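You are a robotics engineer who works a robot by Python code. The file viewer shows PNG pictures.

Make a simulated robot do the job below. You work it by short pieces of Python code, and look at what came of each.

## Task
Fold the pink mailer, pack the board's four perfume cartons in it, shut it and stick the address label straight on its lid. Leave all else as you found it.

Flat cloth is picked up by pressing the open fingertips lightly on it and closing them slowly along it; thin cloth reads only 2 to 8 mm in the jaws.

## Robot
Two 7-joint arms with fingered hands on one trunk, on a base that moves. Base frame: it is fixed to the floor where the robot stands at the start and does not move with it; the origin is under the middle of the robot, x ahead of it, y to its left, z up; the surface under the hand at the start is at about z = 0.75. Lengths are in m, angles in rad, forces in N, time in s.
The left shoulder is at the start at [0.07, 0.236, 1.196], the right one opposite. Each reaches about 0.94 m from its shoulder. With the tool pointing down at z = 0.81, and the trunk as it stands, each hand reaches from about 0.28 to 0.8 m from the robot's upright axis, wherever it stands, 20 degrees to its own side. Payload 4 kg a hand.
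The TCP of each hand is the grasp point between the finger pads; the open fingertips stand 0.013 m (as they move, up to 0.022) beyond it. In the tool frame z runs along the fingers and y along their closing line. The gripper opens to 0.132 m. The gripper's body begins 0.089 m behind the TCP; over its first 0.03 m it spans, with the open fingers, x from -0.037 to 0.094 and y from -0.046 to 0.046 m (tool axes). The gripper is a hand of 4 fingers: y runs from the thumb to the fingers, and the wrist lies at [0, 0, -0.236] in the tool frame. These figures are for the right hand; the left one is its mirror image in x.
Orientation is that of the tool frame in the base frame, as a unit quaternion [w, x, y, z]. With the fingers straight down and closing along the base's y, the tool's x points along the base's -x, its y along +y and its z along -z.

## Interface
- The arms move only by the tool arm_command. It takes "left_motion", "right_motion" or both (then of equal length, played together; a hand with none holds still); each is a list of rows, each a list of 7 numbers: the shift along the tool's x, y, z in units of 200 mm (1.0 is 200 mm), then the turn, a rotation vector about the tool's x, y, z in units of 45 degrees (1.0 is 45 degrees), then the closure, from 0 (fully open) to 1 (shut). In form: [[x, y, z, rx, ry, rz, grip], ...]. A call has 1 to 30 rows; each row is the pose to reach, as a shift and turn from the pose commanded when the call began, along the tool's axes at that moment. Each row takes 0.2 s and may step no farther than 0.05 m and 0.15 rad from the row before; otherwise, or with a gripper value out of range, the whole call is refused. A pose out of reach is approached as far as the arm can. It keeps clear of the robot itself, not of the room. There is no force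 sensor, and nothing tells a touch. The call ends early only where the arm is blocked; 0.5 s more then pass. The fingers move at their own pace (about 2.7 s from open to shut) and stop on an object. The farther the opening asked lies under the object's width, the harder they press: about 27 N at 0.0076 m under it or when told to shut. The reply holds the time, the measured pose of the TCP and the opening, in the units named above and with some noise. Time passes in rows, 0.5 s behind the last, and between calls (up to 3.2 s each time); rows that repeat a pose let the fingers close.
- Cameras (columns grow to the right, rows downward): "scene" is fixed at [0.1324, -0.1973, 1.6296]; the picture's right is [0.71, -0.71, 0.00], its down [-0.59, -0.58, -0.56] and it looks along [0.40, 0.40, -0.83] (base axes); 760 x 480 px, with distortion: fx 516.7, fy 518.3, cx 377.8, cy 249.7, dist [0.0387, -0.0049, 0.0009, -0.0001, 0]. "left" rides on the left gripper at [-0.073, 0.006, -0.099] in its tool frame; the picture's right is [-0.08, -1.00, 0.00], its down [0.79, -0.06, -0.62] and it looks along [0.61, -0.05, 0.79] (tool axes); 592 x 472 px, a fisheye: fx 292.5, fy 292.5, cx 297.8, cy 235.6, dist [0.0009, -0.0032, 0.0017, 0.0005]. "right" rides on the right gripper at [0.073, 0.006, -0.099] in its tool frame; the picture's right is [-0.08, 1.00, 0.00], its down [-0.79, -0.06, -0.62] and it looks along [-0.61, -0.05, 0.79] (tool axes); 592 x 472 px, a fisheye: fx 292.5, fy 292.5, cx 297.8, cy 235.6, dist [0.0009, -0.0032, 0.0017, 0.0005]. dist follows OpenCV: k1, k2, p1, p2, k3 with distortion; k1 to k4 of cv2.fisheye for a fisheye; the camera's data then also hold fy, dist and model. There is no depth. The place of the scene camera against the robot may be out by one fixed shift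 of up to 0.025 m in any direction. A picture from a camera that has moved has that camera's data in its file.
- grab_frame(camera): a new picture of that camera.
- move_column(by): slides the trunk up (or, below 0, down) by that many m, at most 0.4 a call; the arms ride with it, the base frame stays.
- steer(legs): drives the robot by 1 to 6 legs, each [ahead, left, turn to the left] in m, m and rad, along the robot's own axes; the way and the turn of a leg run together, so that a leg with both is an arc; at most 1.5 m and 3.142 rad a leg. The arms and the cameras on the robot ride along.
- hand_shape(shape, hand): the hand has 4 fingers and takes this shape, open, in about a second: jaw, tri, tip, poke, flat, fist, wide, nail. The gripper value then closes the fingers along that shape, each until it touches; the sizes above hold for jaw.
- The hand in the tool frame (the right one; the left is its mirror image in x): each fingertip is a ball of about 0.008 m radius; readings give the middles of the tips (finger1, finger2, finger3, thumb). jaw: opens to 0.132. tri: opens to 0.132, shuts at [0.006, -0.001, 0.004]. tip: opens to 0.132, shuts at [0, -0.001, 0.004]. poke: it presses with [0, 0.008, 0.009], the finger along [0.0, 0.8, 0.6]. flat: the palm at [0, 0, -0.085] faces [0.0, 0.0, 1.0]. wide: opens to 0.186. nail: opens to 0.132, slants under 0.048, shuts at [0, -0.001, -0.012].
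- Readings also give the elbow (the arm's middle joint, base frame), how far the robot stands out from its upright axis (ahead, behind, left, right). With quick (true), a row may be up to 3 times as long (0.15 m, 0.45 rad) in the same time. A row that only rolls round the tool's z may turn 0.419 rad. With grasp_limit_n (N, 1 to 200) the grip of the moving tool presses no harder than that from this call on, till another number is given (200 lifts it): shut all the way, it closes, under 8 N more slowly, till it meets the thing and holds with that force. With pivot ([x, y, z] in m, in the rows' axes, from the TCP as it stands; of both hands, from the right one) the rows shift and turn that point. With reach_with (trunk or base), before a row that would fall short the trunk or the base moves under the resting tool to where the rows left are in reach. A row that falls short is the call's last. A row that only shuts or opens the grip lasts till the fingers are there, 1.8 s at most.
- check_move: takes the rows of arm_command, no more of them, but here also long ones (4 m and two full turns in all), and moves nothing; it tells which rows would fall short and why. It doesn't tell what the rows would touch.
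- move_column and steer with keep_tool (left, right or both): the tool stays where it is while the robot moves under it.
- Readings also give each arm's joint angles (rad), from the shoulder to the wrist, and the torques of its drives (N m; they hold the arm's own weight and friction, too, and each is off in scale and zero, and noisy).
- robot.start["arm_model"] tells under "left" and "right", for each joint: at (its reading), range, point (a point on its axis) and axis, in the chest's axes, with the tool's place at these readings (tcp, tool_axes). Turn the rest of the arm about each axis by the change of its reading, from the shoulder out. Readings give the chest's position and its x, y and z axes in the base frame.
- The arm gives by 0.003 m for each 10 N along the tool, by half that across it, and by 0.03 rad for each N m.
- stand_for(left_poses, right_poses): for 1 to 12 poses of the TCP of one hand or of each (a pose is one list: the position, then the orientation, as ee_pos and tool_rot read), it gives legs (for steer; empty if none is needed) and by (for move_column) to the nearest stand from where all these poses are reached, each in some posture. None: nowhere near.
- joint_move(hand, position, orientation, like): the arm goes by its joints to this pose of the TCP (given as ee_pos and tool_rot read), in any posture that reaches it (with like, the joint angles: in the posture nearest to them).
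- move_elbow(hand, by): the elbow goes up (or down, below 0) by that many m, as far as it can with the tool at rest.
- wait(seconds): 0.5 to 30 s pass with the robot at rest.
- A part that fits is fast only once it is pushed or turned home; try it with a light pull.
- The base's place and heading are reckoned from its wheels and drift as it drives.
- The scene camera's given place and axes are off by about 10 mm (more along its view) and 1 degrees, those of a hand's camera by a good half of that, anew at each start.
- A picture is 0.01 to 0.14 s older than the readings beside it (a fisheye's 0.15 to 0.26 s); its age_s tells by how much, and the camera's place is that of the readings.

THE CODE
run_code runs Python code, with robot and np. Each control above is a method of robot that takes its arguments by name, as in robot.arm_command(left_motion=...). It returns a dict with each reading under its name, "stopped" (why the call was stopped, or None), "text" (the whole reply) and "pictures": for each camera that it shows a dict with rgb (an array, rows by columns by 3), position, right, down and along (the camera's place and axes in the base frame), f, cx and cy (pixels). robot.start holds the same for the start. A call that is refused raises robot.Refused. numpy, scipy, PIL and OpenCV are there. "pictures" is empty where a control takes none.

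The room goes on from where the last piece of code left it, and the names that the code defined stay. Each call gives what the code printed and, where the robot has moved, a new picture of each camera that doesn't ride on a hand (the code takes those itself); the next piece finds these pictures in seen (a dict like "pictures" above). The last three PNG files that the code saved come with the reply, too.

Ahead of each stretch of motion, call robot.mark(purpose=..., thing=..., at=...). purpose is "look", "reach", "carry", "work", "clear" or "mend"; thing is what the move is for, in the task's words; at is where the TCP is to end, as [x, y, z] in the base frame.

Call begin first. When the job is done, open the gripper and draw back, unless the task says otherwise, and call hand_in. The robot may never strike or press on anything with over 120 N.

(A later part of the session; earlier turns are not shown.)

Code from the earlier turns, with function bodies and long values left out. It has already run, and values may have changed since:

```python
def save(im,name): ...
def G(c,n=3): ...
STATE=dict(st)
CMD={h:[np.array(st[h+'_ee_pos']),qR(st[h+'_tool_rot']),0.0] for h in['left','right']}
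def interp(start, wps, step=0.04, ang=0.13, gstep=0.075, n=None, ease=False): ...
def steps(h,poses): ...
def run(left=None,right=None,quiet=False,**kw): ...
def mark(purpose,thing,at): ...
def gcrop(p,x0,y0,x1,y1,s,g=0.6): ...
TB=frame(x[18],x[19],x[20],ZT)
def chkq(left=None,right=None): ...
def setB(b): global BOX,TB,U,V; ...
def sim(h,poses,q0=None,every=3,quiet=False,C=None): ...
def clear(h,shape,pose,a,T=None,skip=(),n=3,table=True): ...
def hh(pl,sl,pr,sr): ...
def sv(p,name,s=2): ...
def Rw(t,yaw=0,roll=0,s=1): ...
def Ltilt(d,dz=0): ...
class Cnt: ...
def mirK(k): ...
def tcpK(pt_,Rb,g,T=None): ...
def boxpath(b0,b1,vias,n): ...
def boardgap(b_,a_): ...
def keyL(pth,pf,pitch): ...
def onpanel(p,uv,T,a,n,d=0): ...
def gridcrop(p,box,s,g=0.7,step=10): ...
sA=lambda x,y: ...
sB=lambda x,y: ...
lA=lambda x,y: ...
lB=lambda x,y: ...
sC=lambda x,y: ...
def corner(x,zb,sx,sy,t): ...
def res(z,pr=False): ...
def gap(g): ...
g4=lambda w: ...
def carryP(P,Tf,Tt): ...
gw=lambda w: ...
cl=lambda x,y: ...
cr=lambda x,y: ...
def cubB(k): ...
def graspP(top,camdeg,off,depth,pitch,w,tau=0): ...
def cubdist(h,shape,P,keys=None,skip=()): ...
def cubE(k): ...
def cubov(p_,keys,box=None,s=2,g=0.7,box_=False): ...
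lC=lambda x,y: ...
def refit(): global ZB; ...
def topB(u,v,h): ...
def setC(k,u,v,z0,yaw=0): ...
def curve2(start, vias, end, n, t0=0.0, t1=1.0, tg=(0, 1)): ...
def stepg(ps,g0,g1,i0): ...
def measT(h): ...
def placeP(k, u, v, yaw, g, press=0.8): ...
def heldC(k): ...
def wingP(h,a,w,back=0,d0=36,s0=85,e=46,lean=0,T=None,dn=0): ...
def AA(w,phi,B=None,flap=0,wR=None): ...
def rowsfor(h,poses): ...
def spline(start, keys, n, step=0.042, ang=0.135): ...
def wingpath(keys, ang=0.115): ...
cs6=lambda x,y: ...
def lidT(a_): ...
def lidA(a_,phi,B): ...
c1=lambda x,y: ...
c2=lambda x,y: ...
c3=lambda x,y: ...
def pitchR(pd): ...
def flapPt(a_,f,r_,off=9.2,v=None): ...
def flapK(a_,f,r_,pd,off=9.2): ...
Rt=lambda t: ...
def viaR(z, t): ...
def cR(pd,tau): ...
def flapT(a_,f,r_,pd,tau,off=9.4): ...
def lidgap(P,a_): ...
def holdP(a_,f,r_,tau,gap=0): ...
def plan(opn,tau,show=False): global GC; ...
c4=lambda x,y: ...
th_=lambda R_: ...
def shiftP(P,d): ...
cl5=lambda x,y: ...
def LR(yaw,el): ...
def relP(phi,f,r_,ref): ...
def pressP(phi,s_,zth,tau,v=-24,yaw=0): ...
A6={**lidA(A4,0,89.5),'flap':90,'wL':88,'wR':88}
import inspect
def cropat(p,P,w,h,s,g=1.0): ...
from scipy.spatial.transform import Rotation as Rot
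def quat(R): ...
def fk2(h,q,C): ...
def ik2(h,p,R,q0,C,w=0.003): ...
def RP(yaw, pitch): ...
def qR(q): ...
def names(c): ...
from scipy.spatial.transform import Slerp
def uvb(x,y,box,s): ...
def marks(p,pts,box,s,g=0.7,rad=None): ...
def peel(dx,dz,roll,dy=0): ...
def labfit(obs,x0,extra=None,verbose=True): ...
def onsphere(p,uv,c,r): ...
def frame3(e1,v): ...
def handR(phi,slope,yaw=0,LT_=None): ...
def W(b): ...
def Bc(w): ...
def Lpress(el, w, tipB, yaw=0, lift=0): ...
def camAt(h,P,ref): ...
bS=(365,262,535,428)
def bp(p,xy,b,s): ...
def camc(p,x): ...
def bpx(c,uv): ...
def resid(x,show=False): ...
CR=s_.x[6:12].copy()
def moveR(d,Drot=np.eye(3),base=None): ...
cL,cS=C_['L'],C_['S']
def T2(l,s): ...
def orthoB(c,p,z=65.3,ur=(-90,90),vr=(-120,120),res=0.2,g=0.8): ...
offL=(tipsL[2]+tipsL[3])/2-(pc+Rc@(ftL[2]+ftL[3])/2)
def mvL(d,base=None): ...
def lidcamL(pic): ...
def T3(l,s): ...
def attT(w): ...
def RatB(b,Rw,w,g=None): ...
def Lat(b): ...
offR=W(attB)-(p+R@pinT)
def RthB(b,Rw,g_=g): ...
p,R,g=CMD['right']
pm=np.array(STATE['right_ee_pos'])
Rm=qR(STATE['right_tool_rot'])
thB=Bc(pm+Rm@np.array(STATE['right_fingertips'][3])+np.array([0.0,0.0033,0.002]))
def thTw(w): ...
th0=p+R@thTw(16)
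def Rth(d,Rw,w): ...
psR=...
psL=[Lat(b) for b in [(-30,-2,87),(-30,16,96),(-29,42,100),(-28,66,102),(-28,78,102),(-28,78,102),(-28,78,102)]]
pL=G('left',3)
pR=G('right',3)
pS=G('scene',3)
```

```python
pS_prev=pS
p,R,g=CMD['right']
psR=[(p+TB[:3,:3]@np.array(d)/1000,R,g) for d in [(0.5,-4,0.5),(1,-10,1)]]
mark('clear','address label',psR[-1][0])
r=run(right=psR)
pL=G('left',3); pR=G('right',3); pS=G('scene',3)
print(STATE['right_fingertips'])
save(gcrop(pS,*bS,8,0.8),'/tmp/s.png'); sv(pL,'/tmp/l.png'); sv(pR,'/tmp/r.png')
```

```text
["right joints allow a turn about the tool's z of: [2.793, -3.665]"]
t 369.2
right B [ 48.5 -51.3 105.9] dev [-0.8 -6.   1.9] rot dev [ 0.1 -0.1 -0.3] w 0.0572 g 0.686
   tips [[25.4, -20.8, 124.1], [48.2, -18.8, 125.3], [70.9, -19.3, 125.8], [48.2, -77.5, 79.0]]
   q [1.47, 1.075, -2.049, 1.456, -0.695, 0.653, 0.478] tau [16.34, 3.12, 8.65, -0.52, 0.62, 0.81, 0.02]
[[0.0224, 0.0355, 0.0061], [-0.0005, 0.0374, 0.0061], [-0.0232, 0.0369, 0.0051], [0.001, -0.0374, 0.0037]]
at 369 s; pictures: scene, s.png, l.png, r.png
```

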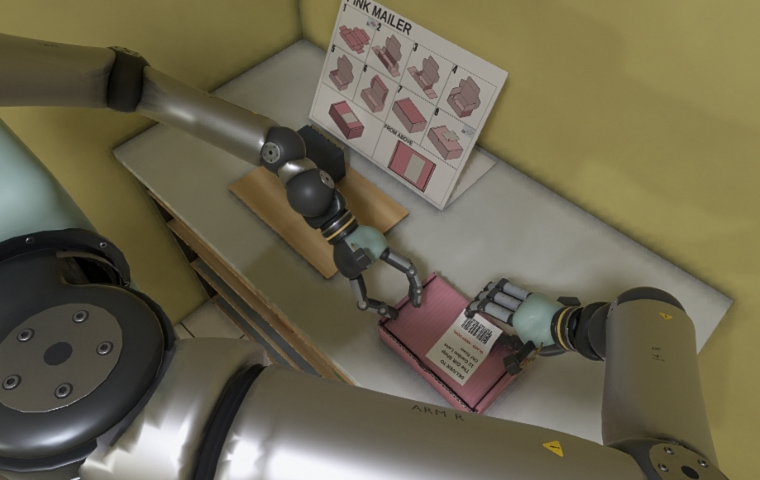

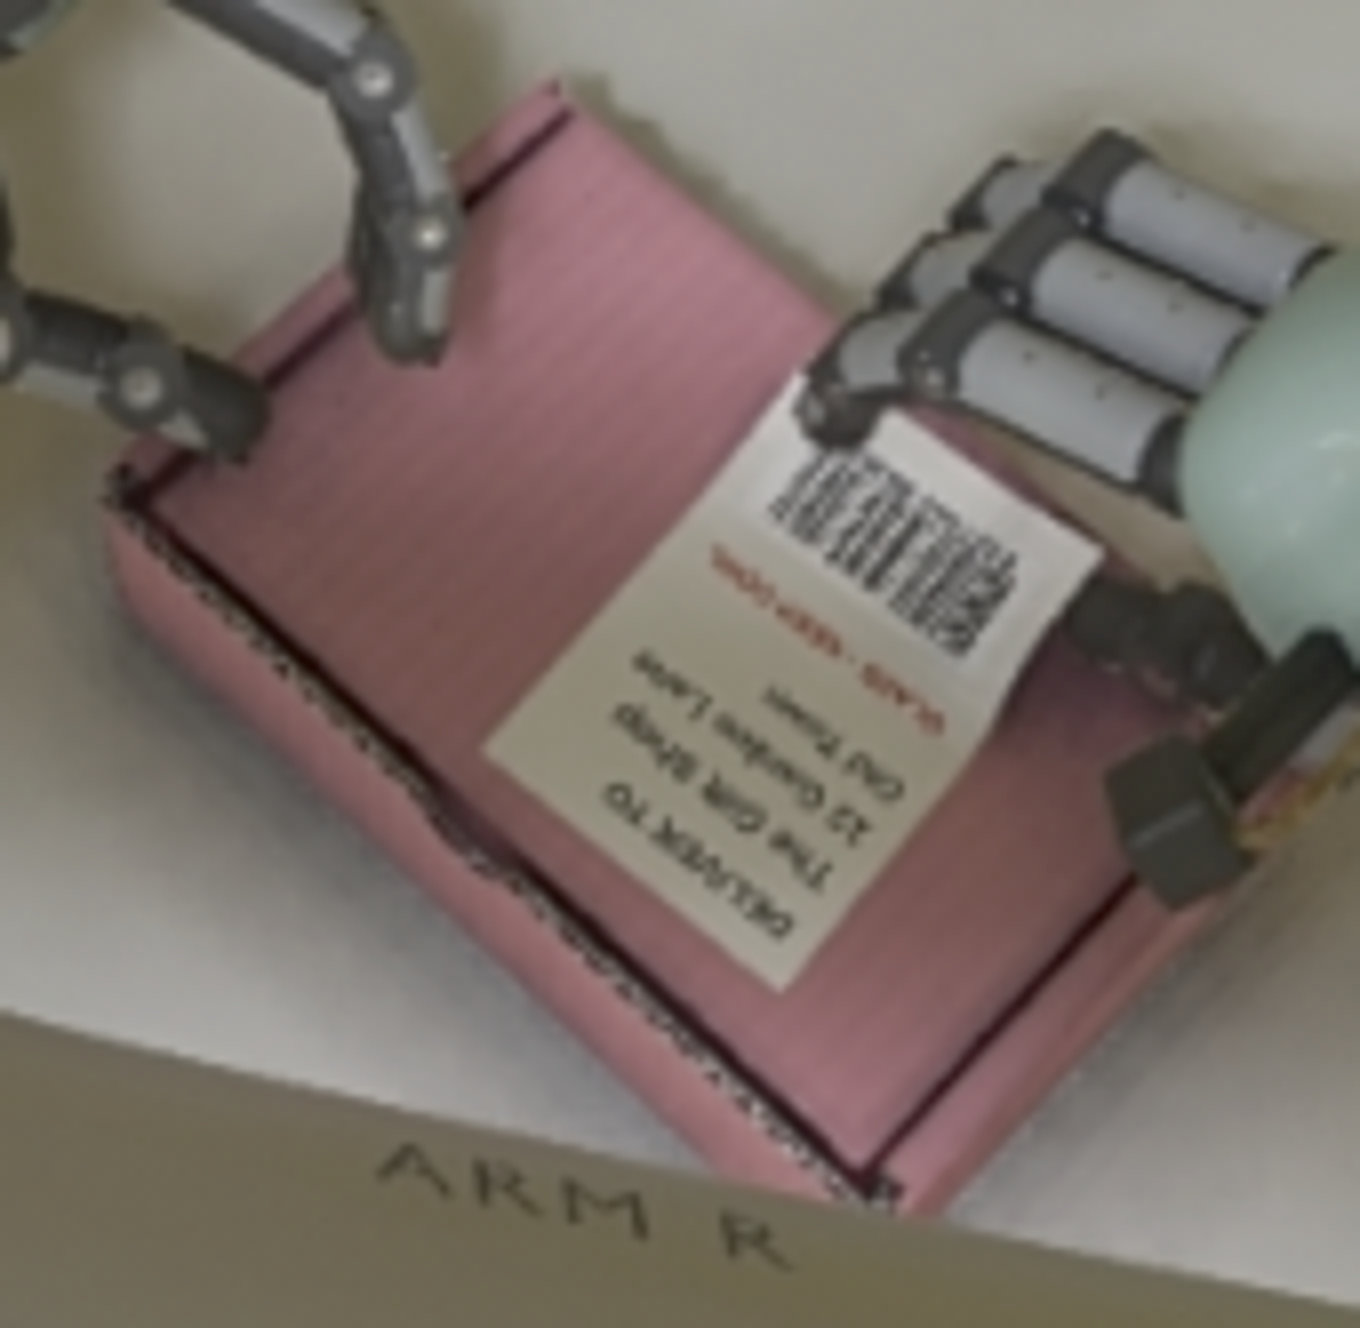

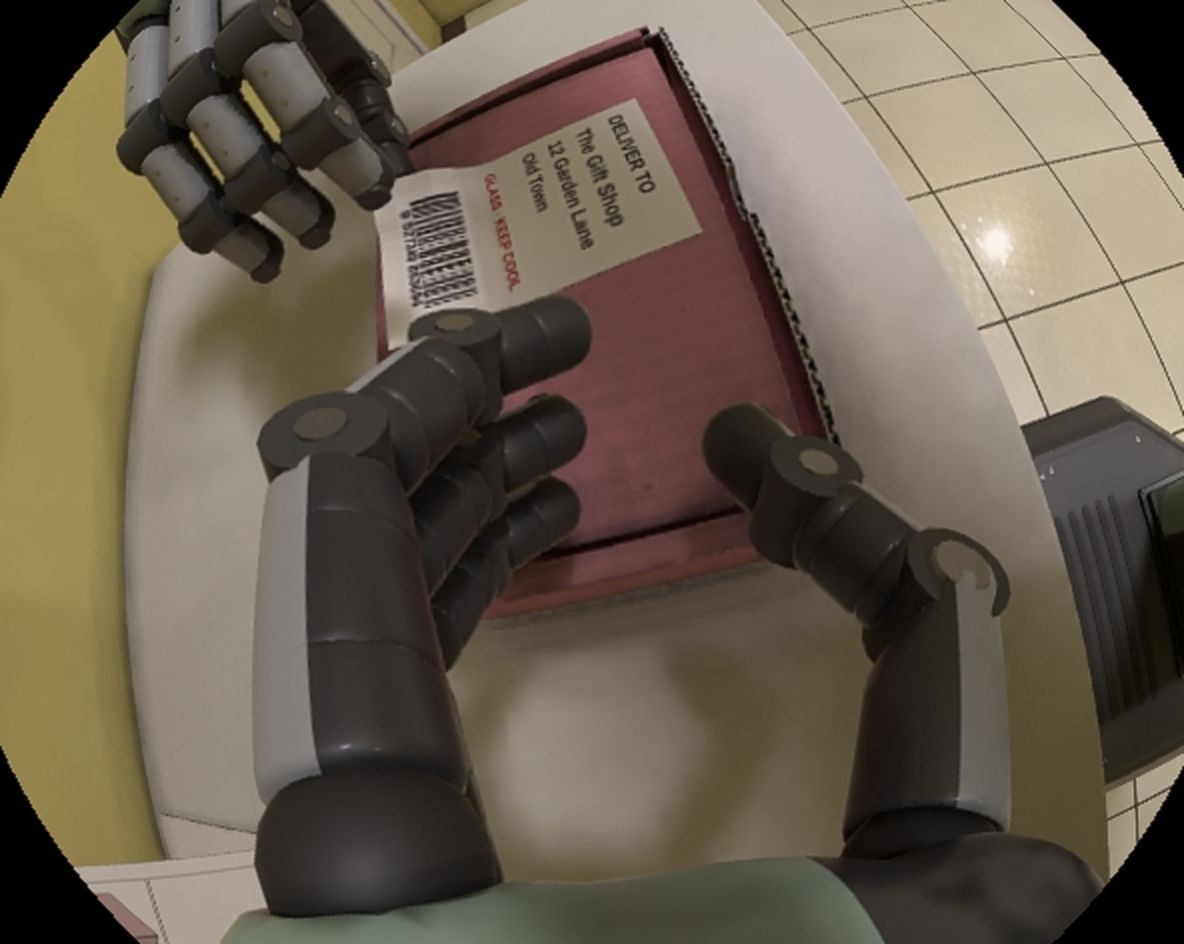

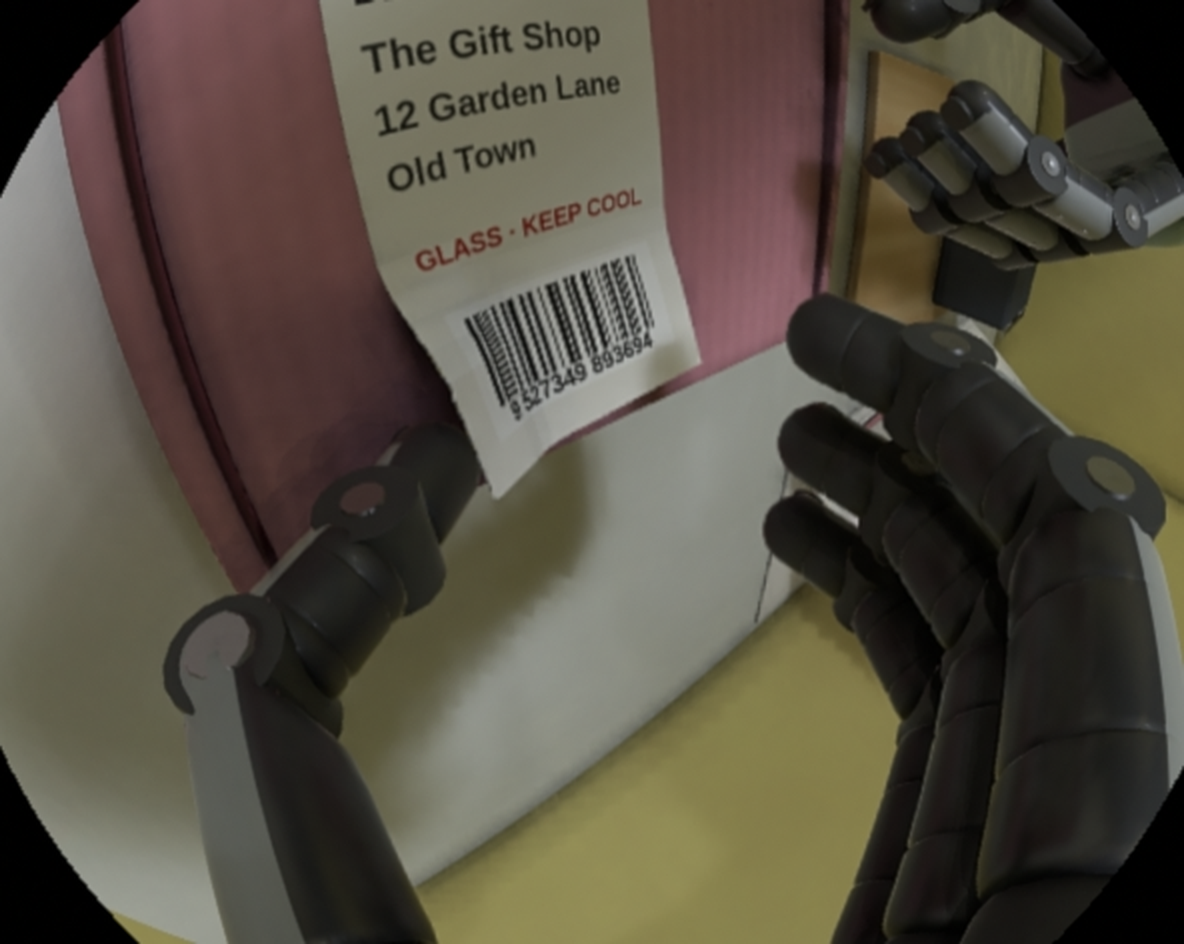

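```python
old=np.array([bpx(cS,uvb(*x,bS,8)) for x in [(105,518),(845,1138),(507,112)]])
new=np.array([bpx(cS,uvb(*x,bS,8)) for x in [(152,509),(868,1168),(578,120)]])
a_,b_=old-old.mean(0),new-new.mean(0); ang=np.arctan2((a_[:,0]*b_[:,1]-a_[:,1]*b_[:,0]).sum(),(a_*b_).sum())
R2d=np.array([[np.cos(ang),-np.sin(ang)],[np.sin(ang),np.cos(ang)]]); t2=new.mean(0)-R2d@old.mean(0)
print(np.degrees(ang),t2,(old@R2d.T+t2-new).round(1))
TB_old=TB.copy(); Dm=np.eye(4); Dm[:2,:2]=R2d; Dm[:2,3]=t2/1000; Tn=TB_old@Dm
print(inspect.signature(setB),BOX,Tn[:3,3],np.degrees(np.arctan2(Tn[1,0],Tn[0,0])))
```

```text
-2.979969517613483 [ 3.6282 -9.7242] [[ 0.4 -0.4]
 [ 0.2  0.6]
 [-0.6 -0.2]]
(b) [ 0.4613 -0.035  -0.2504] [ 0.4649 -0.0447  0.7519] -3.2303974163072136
at 369 s; pictures: none, as the robot has not moved
```

```python
setB(np.array([Tn[0,3],Tn[1,3],np.degrees(np.arctan2(Tn[1,0],Tn[0,0]))])); print(BOX,TB[:3,3])
print('label corners',[np.round(bpx(cS,uvb(*x,bS,8)),1) for x in [(481,750),(781,995),(690,520)]])
p,R,g=CMD['right']
offRc=np.array([-1.5,-2.0,3.5])/1000; print(offR*1000)
f2T=np.array([0,0.0372,0.0058])
def Rtip(b,pitch=96,yaw=0.0):
    Rw=TB[:3,:3]@RP(yaw,pitch); return (W(b)-offRc-Rw@f2T,Rw,g)
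s1=Rtip([-27,3,90],96,-3.7)
R_out=(p+np.array([0.001,-0.015,0.002]),R,g)
sl_=Slerp([0,1],Rot.from_matrix([R,s1[1]]))
midp=(0.5*(R_out[0]+s1[0])+[0,-0.012,0.018],sl_(0.5).as_matrix(),g)
psR=[(p+np.array([0.0005,-0.007,0.001]),R,g),R_out]+spline(R_out,[midp,s1],8)
pc,Rc,gc=CMD['left']
offLc=np.array([3.2,2.0,-0.5])/1000
def Lst(b,el=23):
    P=Lpress(el,26,b); return (P[0]-offLc,P[1],gc)
Lh=Lst([-14,90,84]); psL=interp((pc,Rc,gc),[Lh+(4,)]); psL+= [psL[-1]]*(len(psR)-len(psL))
Lp_=Lst([-14,90,68])
strk=[Rtip([-27,3,71],96,-3.7),Rtip([-23,-57,71],96,-3.7),Rtip([30,7,71],96,-3.7),Rtip([34,-53,71],96,-3.7)]
O=lambda L_,o:[(a+o,b,c) for a,b,c in L_]
print(steps('right',psR),hh(O(psL,offLc),'wide',O(psR,offRc),'wide'),hh(O([Lp_],offLc),'wide',O(strk,offRc),'wide'))
for P in psR+strk: print(np.round(Bc(P[0]+offRc)),clear('right','wide',(P[0]+offRc,P[1],P[2]),A6,n=2))
print(clear('left','wide',(Lp_[0]+offLc,Lp_[1],gc),A6,n=3),cubdist('left','wide',Lp_,['disp']))
print(chkq(left=psL,right=psR)); o_=sim('right',psR+strk,every=2); o_=sim('left',psL[:4]+[Lp_],every=2)
```

```text
[ 0.4649 -0.0447 -3.2304] [ 0.4649 -0.0447  0.7519]
label corners [array([-59. ,  11.2]), array([-53.3, -64.5]), array([ 9.9, 15.9])]
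[-1.2961 -0.5872  2.5757]
(np.float64(0.015390174285278373), np.float64(0.10037189490102451)) (35.1, 9, 'f1tip', 'f3P') (34.1, 0, 'f1tip', 'f3P')
[ 47. -42. 108.] [('lid', (6.6, 'thtip')), ('B', (17.5, 'thtip'))]
[ 48. -50. 109.] [('lid', (7.6, 'thtip')), ('B', (17.5, 'thtip'))]
[ 39. -52. 116.] [('lid', (16.9, 'thtip')), ('wR', (22.3, 'thtip'))]
[ 30. -53. 120.] [('lid', (24.0, 'thtip')), ('wR', (27.3, 'thtip'))]
[ 21. -53. 122.] [('lid', (29.4, 'thtip')), ('rR', (31.2, 'thtip'))]
[ 12. -54. 123.] [('lid', (33.5, 'thtip')), ('rR', (34.4, 'thtip'))]
[  3. -52. 121.] [('lid', (35.5, 'thtip')), ('rR', (36.4, 'thtip'))]
[ -6. -48. 116.] [('lid', (34.6, 'thtip')), ('rR', (36.6, 'thtip'))]
[-15. -41. 109.] [('lid', (30.3, 'f3tip')), ('wR', (35.9, 'thtip'))]
[-25. -33. 100.] [('lid', (17.3, 'f1tip')), ('flap', (22.8, 'f1tip'))]
[-25. -33.  81.] [('lid', (-1.7, 'f1tip')), ('flap', (9.4, 'f1tip'))]
[-21. -93.  81.] [('lid', (-1.7, 'f1tip')), ('flap', (13.0, 'f1tip'))]
[ 32. -29.  81.] [('lid', (-1.7, 'f1tip')), ('B', (10.4, 'f3tip'))]
[ 36. -89.  81.] [('lid', (-1.7, 'f1tip')), ('B', (6.8, 'f3tip'))]
[('lid', (-6.2, 'thtip')), ('rL', (-4.3, 'thD')), ('iL', (-3.7, 'thD'))] [('disp', (110.4, 'wrist'))]
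every row is in reach
0 [ 1.39  1.07 -1.91  1.41 -0.8   0.64  0.42] 0.0 elbow [ 0.26 -0.31  1.25]
2 [ 1.34  1.11 -1.77  1.49 -0.94  0.49  0.4 ] 0.0 elbow [ 0.24 -0.31  1.25]
4 [ 1.36  1.14 -1.71  1.67 -1.06  0.23  0.51] 0.0 elbow [ 0.24 -0.32  1.26]
6 [ 1.41  1.11 -1.74  1.81 -1.16  0.01  0.67] 0.0 elbow [ 0.25 -0.31  1.26]
8 [ 1.48  0.98 -1.87  1.91 -1.24 -0.17  0.89] 0.0 elbow [ 0.28 -0.29  1.27]
10 [ 1.48  0.87 -1.98  1.9  -1.23 -0.26  1.01] 0.0 elbow [ 0.31 -0.26  1.26]
12 [ 1.48  0.78 -1.94  1.69 -1.23 -0.18  0.9 ] 0.0 elbow [ 0.33 -0.24  1.26]
13 [ 1.48  0.89 -1.94  1.65 -1.21 -0.17  0.74] 0.0 elbow [ 0.31 -0.27  1.26]
0 [ 0.81  0.4  -1.43  1.63 -0.51 -0.1   1.83] 0.0 elbow [0.32 0.56 1.07]
2 [ 0.75  0.4  -1.38  1.55 -0.48  0.06  1.73] 0.0 elbow [0.3  0.56 1.06]
4 [ 0.7   0.37 -1.36  1.45 -0.47  0.16  1.65] 0.0 elbow [0.29 0.55 1.05]
at 369 s; pictures: scene
```

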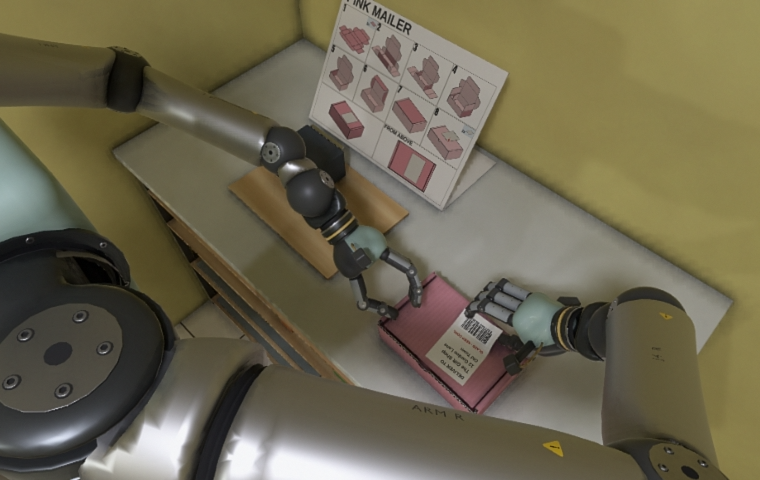

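```python
Lh=Lst([-14,81,83],30); Lp_=Lst([-14,81,68],30)
psL=interp((pc,Rc,gc),[Lh+(4,)]); psL+= [psL[-1]]*(len(psR)-len(psL))
print(hh(O(psL,offLc),'wide',O(psR,offRc),'wide'),hh(O([Lp_],offLc),'wide',O(strk,offRc),'wide'),clear('left','wide',(Lp_[0]+offLc,Lp_[1],gc),A6,n=3))
mark('reach','address label',s1[0])
r=run(left=psL,right=psR)
pL=G('left',3); pR=G('right',3); pS=G('scene',3)
print(STATE['right_fingertips'])
sv(pL,'/tmp/l.png'); sv(pR,'/tmp/r.png'); save(orthoB(camc(pR,CR*[1,1,0.6,0.5,0.5,0.5]),pR),'/tmp/o.png')
```

```text
(24.7, 9, 'f1tip', 'f3P') (22.7, 0, 'f1tip', 'f3P') [('lid', (-6.2, 'thtip')), ('rL', (-0.9, 'thM')), ('iL', (-0.2, 'thM'))]
["left joints allow a turn about the tool's z of: [5.411, -1.745]", "right joints allow a turn about the tool's z of: [1.92, -4.014]"]
t 371.6
left B [-19.4  76.2  93.1] dev [ 2.5 -1.  -1.8] rot dev [ 0.3  0.2 -0.1] w 0.0256 g 0.869
   tips [[-12.6, 57.2, 116.2], [-2.1, 67.7, 99.1], [9.6, 77.6, 81.2], [-39.1, 78.1, 82.3]]
   q [0.843, 0.358, -1.473, 1.536, -0.476, 0.012, 1.81] tau [15.66, -2.37, 6.89, 6.0, 1.36, 0.37, -0.03]
right B [-23.2 -35.2  97.4] dev [ 0.  -3.9  1.2] rot dev [ 0.4 -0.3 -0.1] w 0.0573 g 0.686
   tips [[-47.7, -1.9, 87.7], [-25.0, 1.4, 87.7], [-2.3, 2.5, 88.8], [-21.9, -72.7, 97.4]]
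   q [1.667, 0.866, -2.166, 1.972, -1.145, -0.194, 1.054] tau [17.37, 0.04, 7.35, -0.79, -0.12, 0.05, 0.02]
[[0.0224, 0.0355, 0.0061], [-0.0005, 0.0374, 0.0061], [-0.0232, 0.0369, 0.0051], [0.001, -0.0374, 0.0037]]
at 372 s; pictures: scene, l.png, r.png, o.png
```

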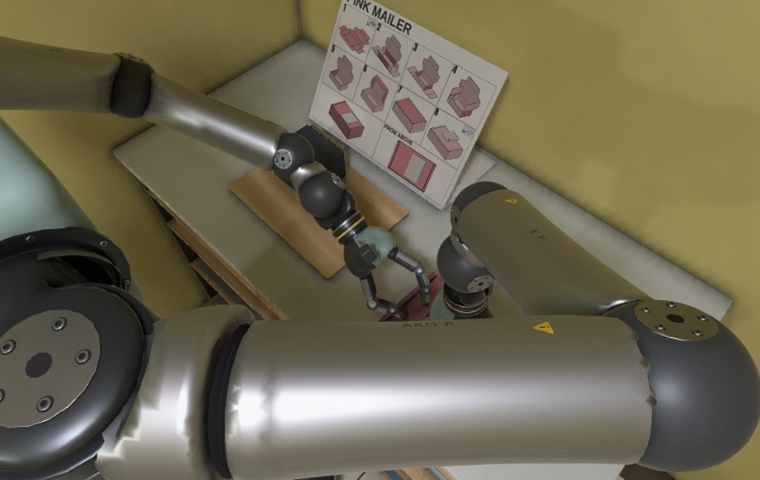

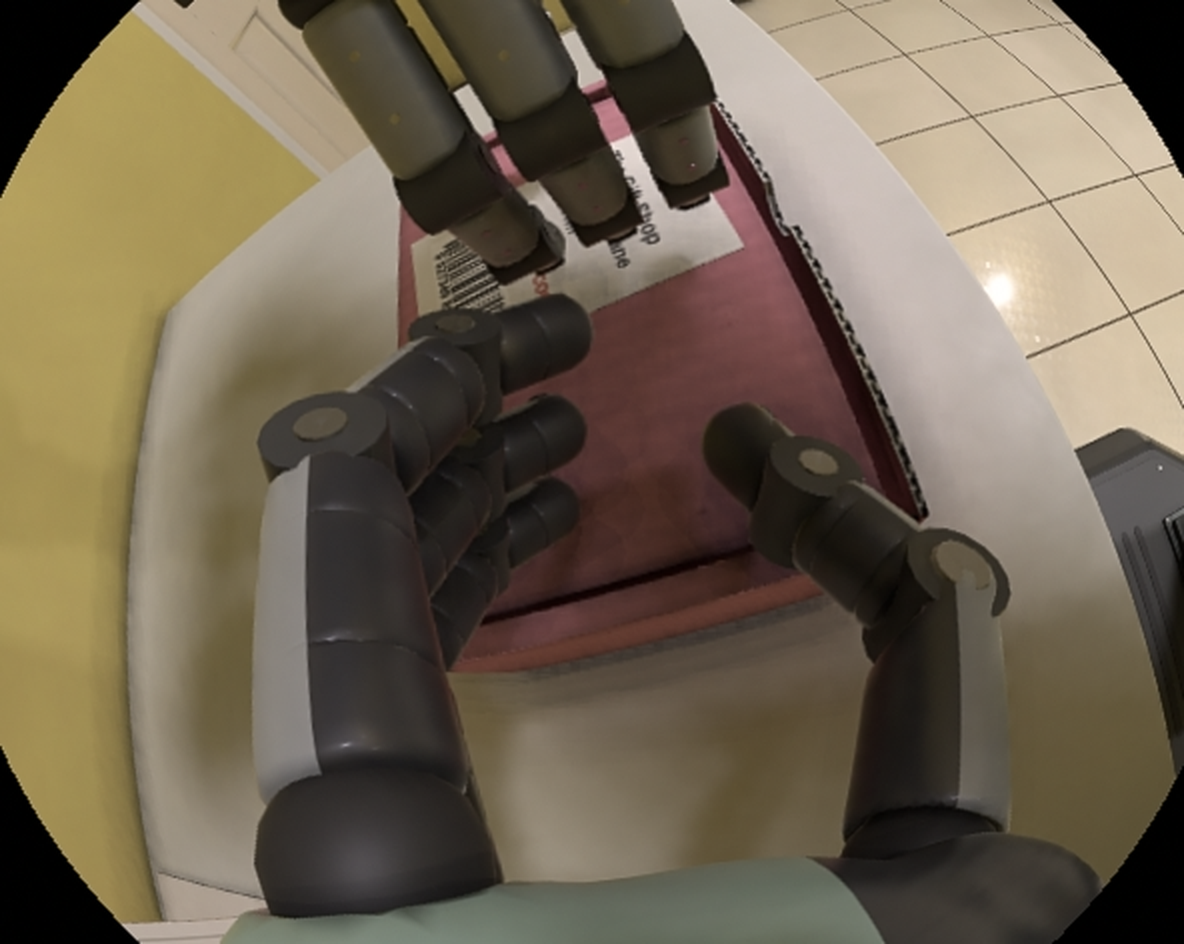

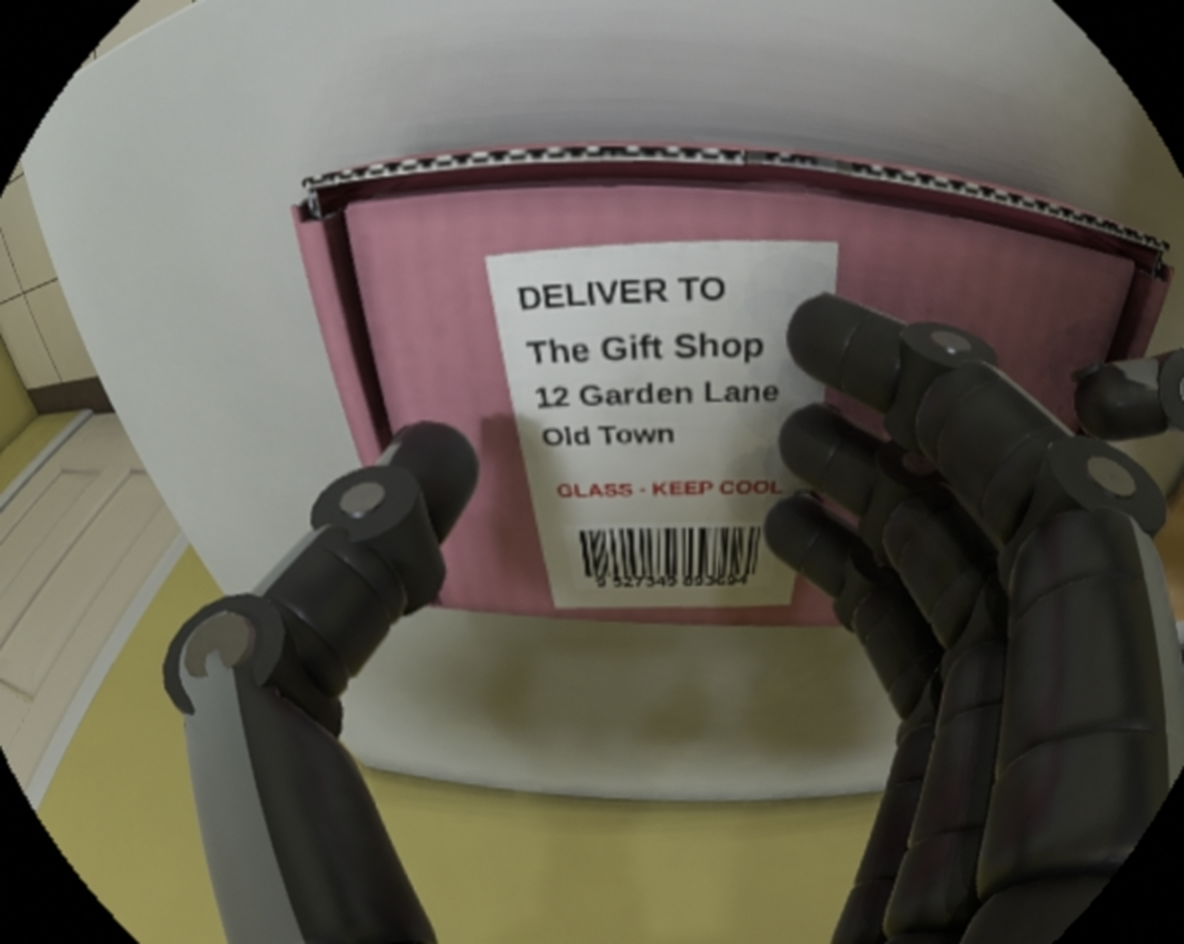

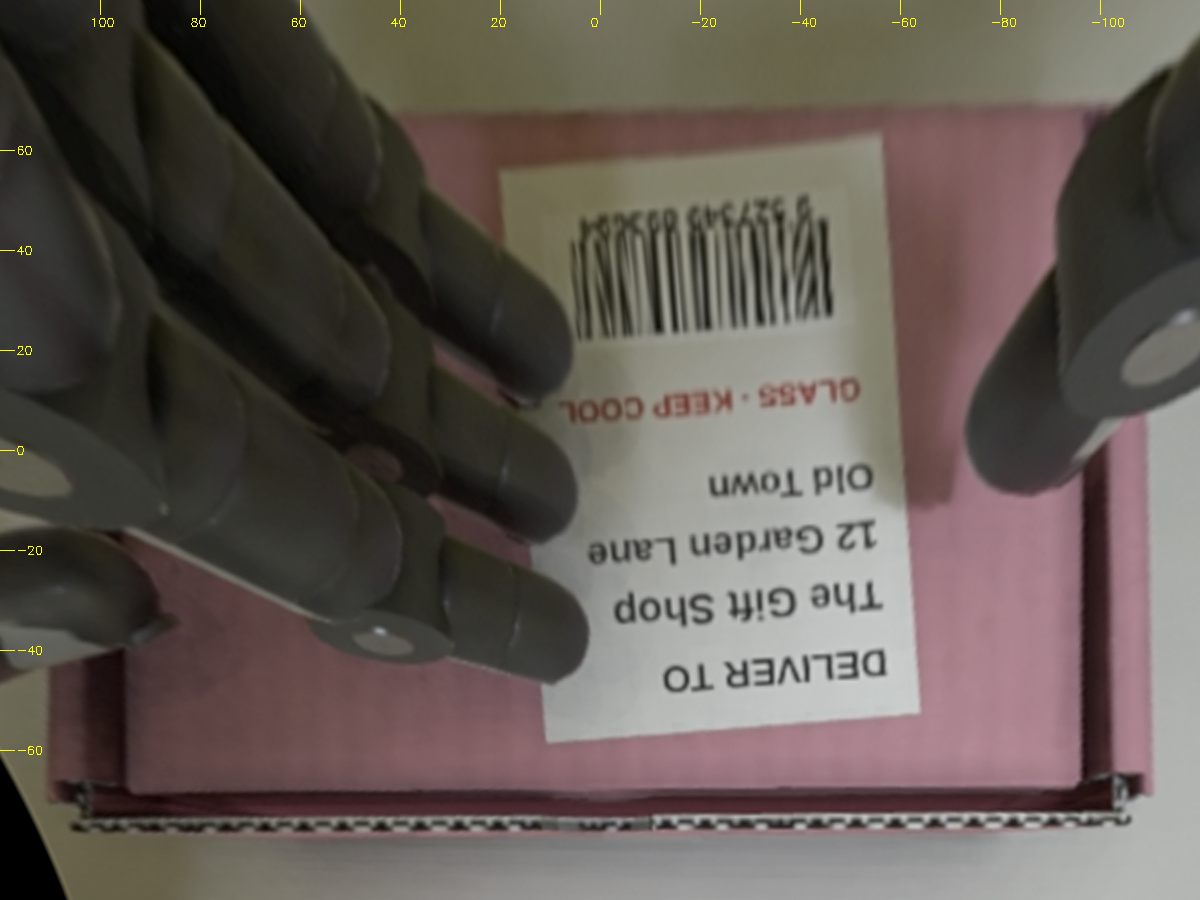

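```python
pR_flat=pR
psL=[Lst([-14,81,z],30) for z in (76,71,68.5,68.5)]
psR=[Rtip([-28,v,z],96,-3.7) for v,z in [(3.5,84),(4,77),(4.5,72),(4.5,69)]]
mark('work','address label',Rtip([-24,-57,69],96,-3.7)[0])
r=run(left=psL,right=psR)
print(STATE['right_fingertips'],STATE['left_fingertips'])
pL=G('left',2); pR=G('right',2); sv(pL,'/tmp/l.png'); sv(pR,'/tmp/r.png')
```

```text
["left joints allow a turn about the tool's z of: [5.411, -1.92]", "right joints allow a turn about the tool's z of: [1.92, -4.014]"]
t 372.9
left B [-22.   75.2  81.7] dev [-0.1 -2.1  1.3] rot dev [ 0.1  0.1 -0.2] w 0.0251 g 0.869
   tips [[-15.2, 56.2, 104.8], [-4.7, 66.6, 87.8], [6.6, 77.7, 70.7], [-40.3, 76.3, 71.0]]
   q [0.827, 0.346, -1.478, 1.499, -0.464, 0.031, 1.785] tau [14.95, -1.7, 5.49, 3.81, 0.81, 0.0, -0.06]
right B [-25.4 -34.7  79.4] dev [-1.1 -4.9  4.2] rot dev [ 1.  -0.5  0. ] w 0.0572 g 0.686
   tips [[-49.9, -1.4, 70.0], [-28.1, 1.2, 71.2], [-4.6, 2.7, 71.5], [-23.9, -72.2, 79.0]]
   q [1.62, 0.857, -2.168, 1.939, -1.103, -0.218, 1.03] tau [14.84, 0.93, 6.48, 0.11, -0.02, 0.0, 0.06]
[[0.0224, 0.0355, 0.0061], [0.0005, 0.0366, 0.005], [-0.0231, 0.0365, 0.0049], [0.001, -0.0374, 0.0037]] [[-0.023, 0.0197, 0.0052], [-0.0004, 0.0195, 0.0053], [0.0228, 0.0199, 0.0049], [-0.0001, -0.021, 0.0034]]
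at 373 s; pictures: scene, l.png, r.png
```

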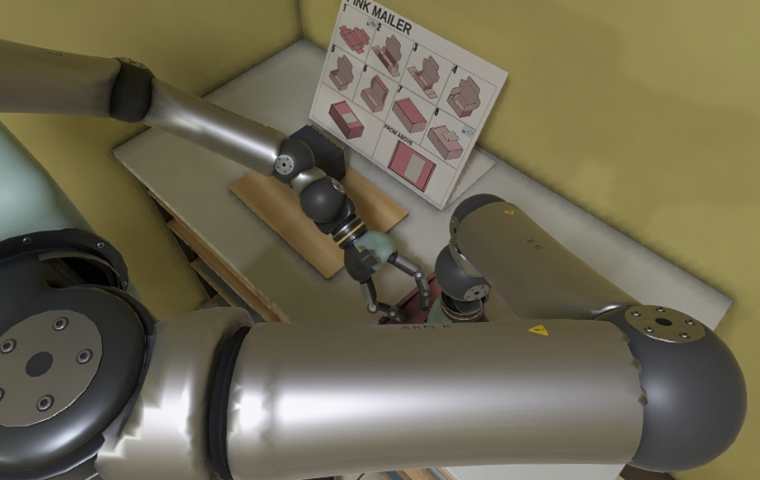

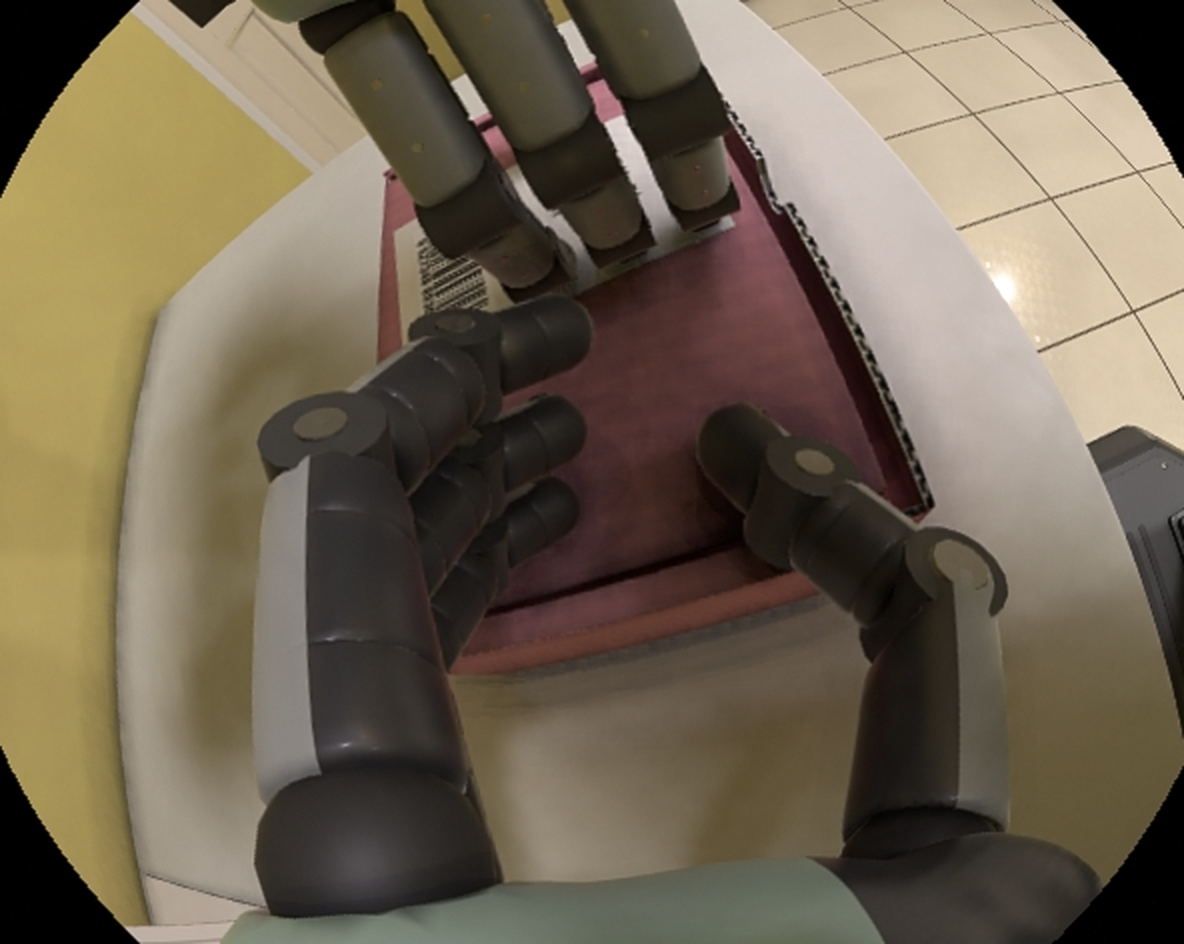

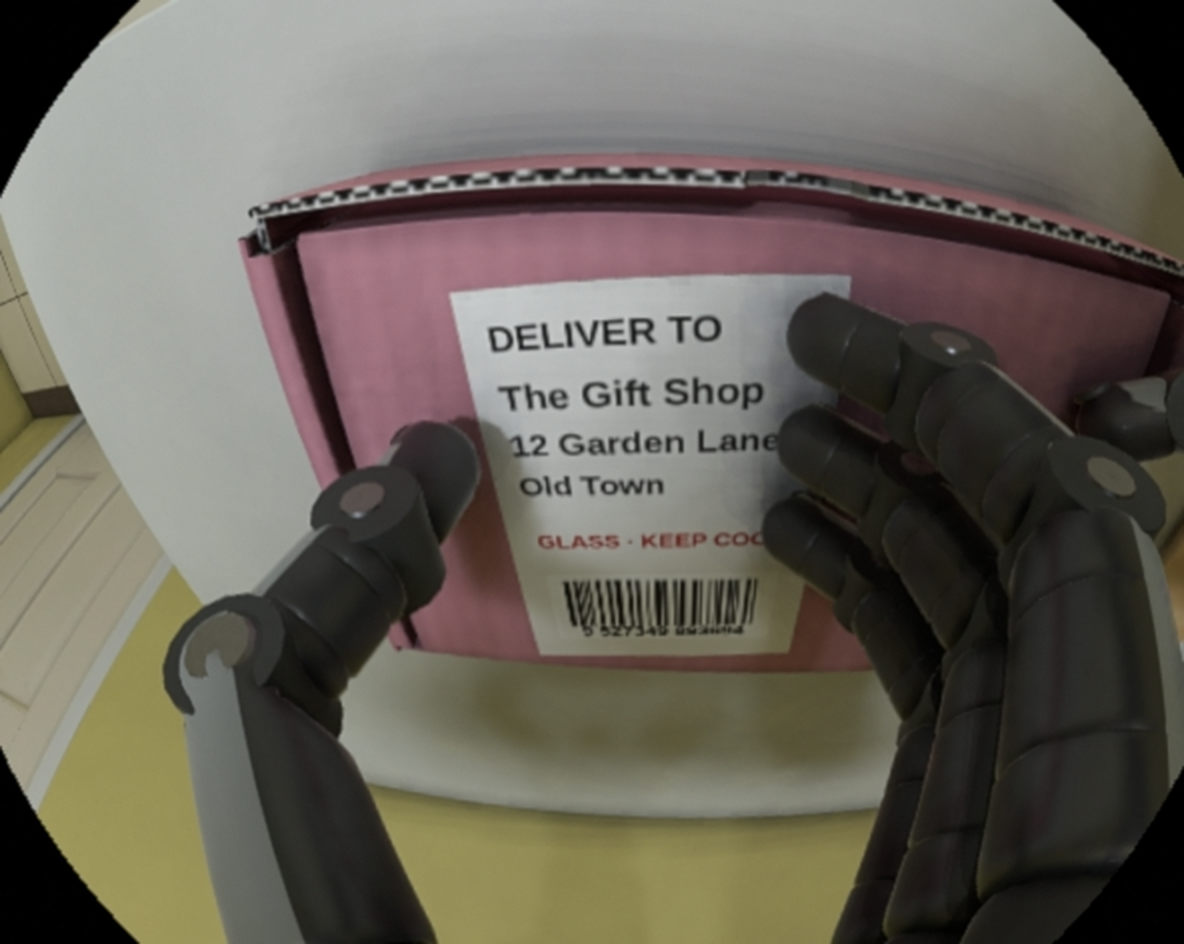

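```python
psR=[Rtip([-28+4*f,4.5-63*f,69],96,-3.7) for f in (0.06,0.22,0.42,0.62,0.82,1.0)]
psL=[Lst([-14,81,67],30)]*len(psR)
r=run(left=psL,right=psR)
print(STATE['right_fingertips'],STATE['left_fingertips'])
pL=G('left',2); pR=G('right',2); sv(pL,'/tmp/l.png'); sv(pR,'/tmp/r.png')
```

```text
["left joints allow a turn about the tool's z of: [5.411, -1.92]", "right joints allow a turn about the tool's z of: [2.094, -3.84]"]
t 374.6
left B [-21.6  75.5  82. ] dev [ 0.3 -1.8  3.1] rot dev [-0.1  0.1 -0.2] w 0.0237 g 0.869
   tips [[-14.8, 56.6, 105.2], [-4.3, 66.9, 88.1], [7.1, 76.4, 70.2], [-39.9, 75.4, 71.2]]
   q [0.827, 0.346, -1.477, 1.497, -0.464, 0.035, 1.785] tau [13.34, -1.51, 3.63, 2.78, -0.02, -0.48, -0.08]
right B [-20.9 -94.4  78.8] dev [-0.6 -1.7  3.6] rot dev [ 1.1 -0.5  0.1] w 0.0566 g 0.686
   tips [[-45.5, -61.1, 69.5], [-23.2, -57.3, 70.5], [-1.3, -59.4, 70.7], [-19.4, -132.0, 78.3]]
   q [1.614, 1.016, -2.152, 1.897, -1.1, -0.211, 0.833] tau [14.16, 0.53, 5.23, -1.23, -0.64, -0.52, 0.05]
[[0.0224, 0.0355, 0.0061], [-0.0001, 0.0378, 0.0051], [-0.0218, 0.0342, 0.0054], [0.001, -0.0374, 0.0037]] [[-0.023, 0.0197, 0.0052], [-0.0004, 0.0195, 0.0053], [0.0228, 0.02, 0.0066], [-0.0006, -0.0208, 0.0045]]
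at 375 s; pictures: scene, l.png, r.png
```

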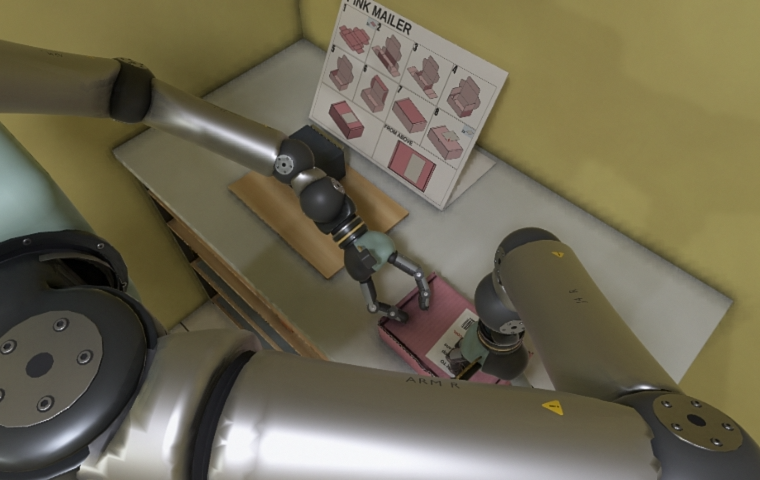

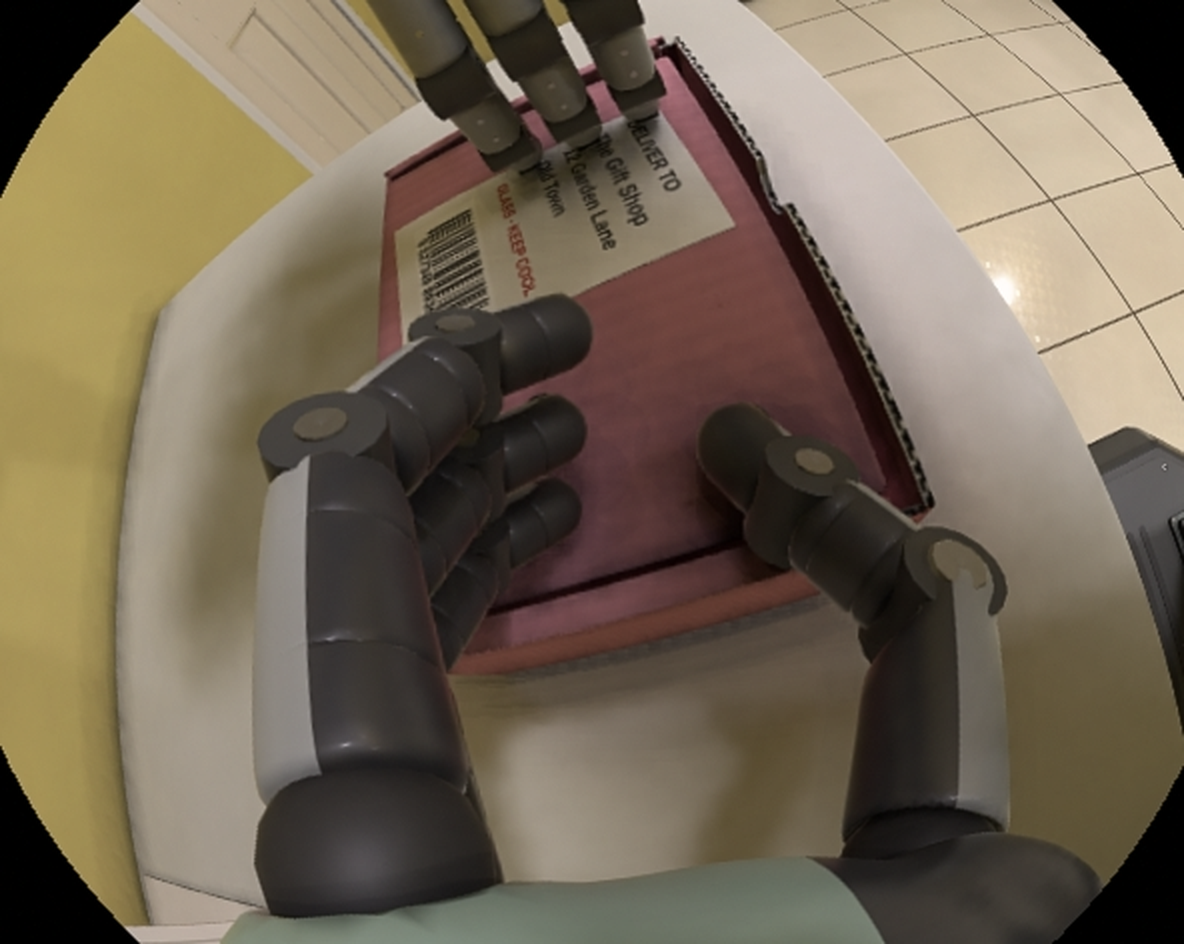

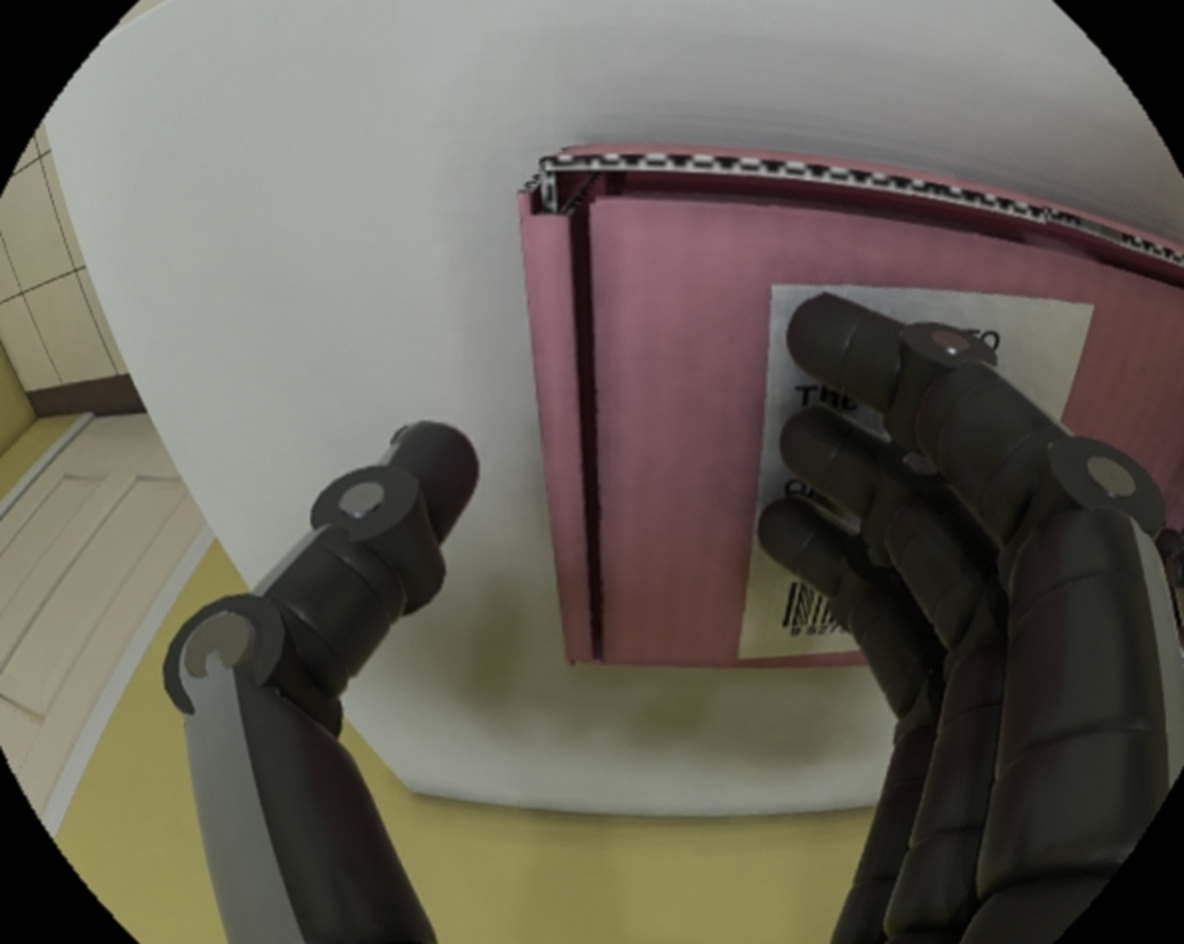

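```python
def Rtip2(b,roll):
    Rw=TB[:3,:3]@Rot.from_rotvec([0,-np.radians(roll),0]).as_matrix()@RP(-3.7,96); return (W(b)-offRc-Rw@f2T,Rw,g)
psR=[Rtip2([-26-4*f,-58+63*f,68.3],ro) for f,ro in [(0.0,2.5),(0.15,3),(0.38,3),(0.62,3),(0.85,3),(1.0,3)]]
mark('work','address label',psR[-1][0])
r=run(right=psR); print(STATE['right_fingertips'])
psR=[Rtip2([-30+59*f,5+4.5*f,68.3+0.9*f],ro) for f,ro in [(0.12,2.5),(0.35,1.5),(0.6,1.2),(0.85,1.2),(1,1.2)]]
psR+=[Rtip2([29+4*f,9.5-63*f,69.2],1.2) for f in (0.08,0.25,0.45,0.65,0.85,1.0)]
print(hh(O([CMD['left']],offLc),'wide',O(psR,offRc),'wide'))
mark('work','address label',psR[-1][0])
r=run(right=psR); print(STATE['right_fingertips'])
pL=G('left',2); pR=G('right',2); sv(pL,'/tmp/l.png'); sv(pR,'/tmp/r.png')
```

```text
["right joints allow a turn about the tool's z of: [1.92, -4.014]"]
t 376.3
right B [-25.7 -36.   79.7] dev [ 1.1 -6.8  5.1] rot dev [ 0.3 -0.1 -0.1] w 0.0579 g 0.686
   tips [[-50.1, -1.0, 69.7], [-27.7, -0.9, 70.5], [-4.6, 4.5, 70.8], [-24.3, -73.6, 79.8]]
   q [1.573, 0.899, -2.105, 1.977, -1.133, -0.304, 1.033] tau [13.93, -0.12, 5.28, 0.77, 0.88, 0.59, -0.01]
[[0.0226, 0.0372, 0.005], [0.0003, 0.0359, 0.0056], [-0.0231, 0.0399, 0.0061], [0.001, -0.0374, 0.0037]]
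(19.6, 3, 'f1tip', 'f1P')
["right joints allow a turn about the tool's z of: [2.269, -3.84]"]
t 379.0
right B [ 34.3 -81.6  80.9] dev [-2.3  6.1  5.5] rot dev [ 2.  -0.1 -0.3] w 0.063 g 0.686
   tips [[7.7, -28.6, 71.8], [33.1, -43.4, 73.4], [55.1, -45.5, 73.7], [35.5, -119.1, 79.9]]
   q [1.595, 0.902, -2.11, 1.721, -1.089, -0.129, 0.798] tau [18.6, 7.7, 1.86, -9.46, -4.0, -5.01, -0.24]
[[0.0236, 0.0549, 0.0046], [-0.0009, 0.0386, 0.0048], [-0.0228, 0.0353, 0.0052], [0.001, -0.0374, 0.0037]]
at 379 s; pictures: scene, l.png, r.png
```

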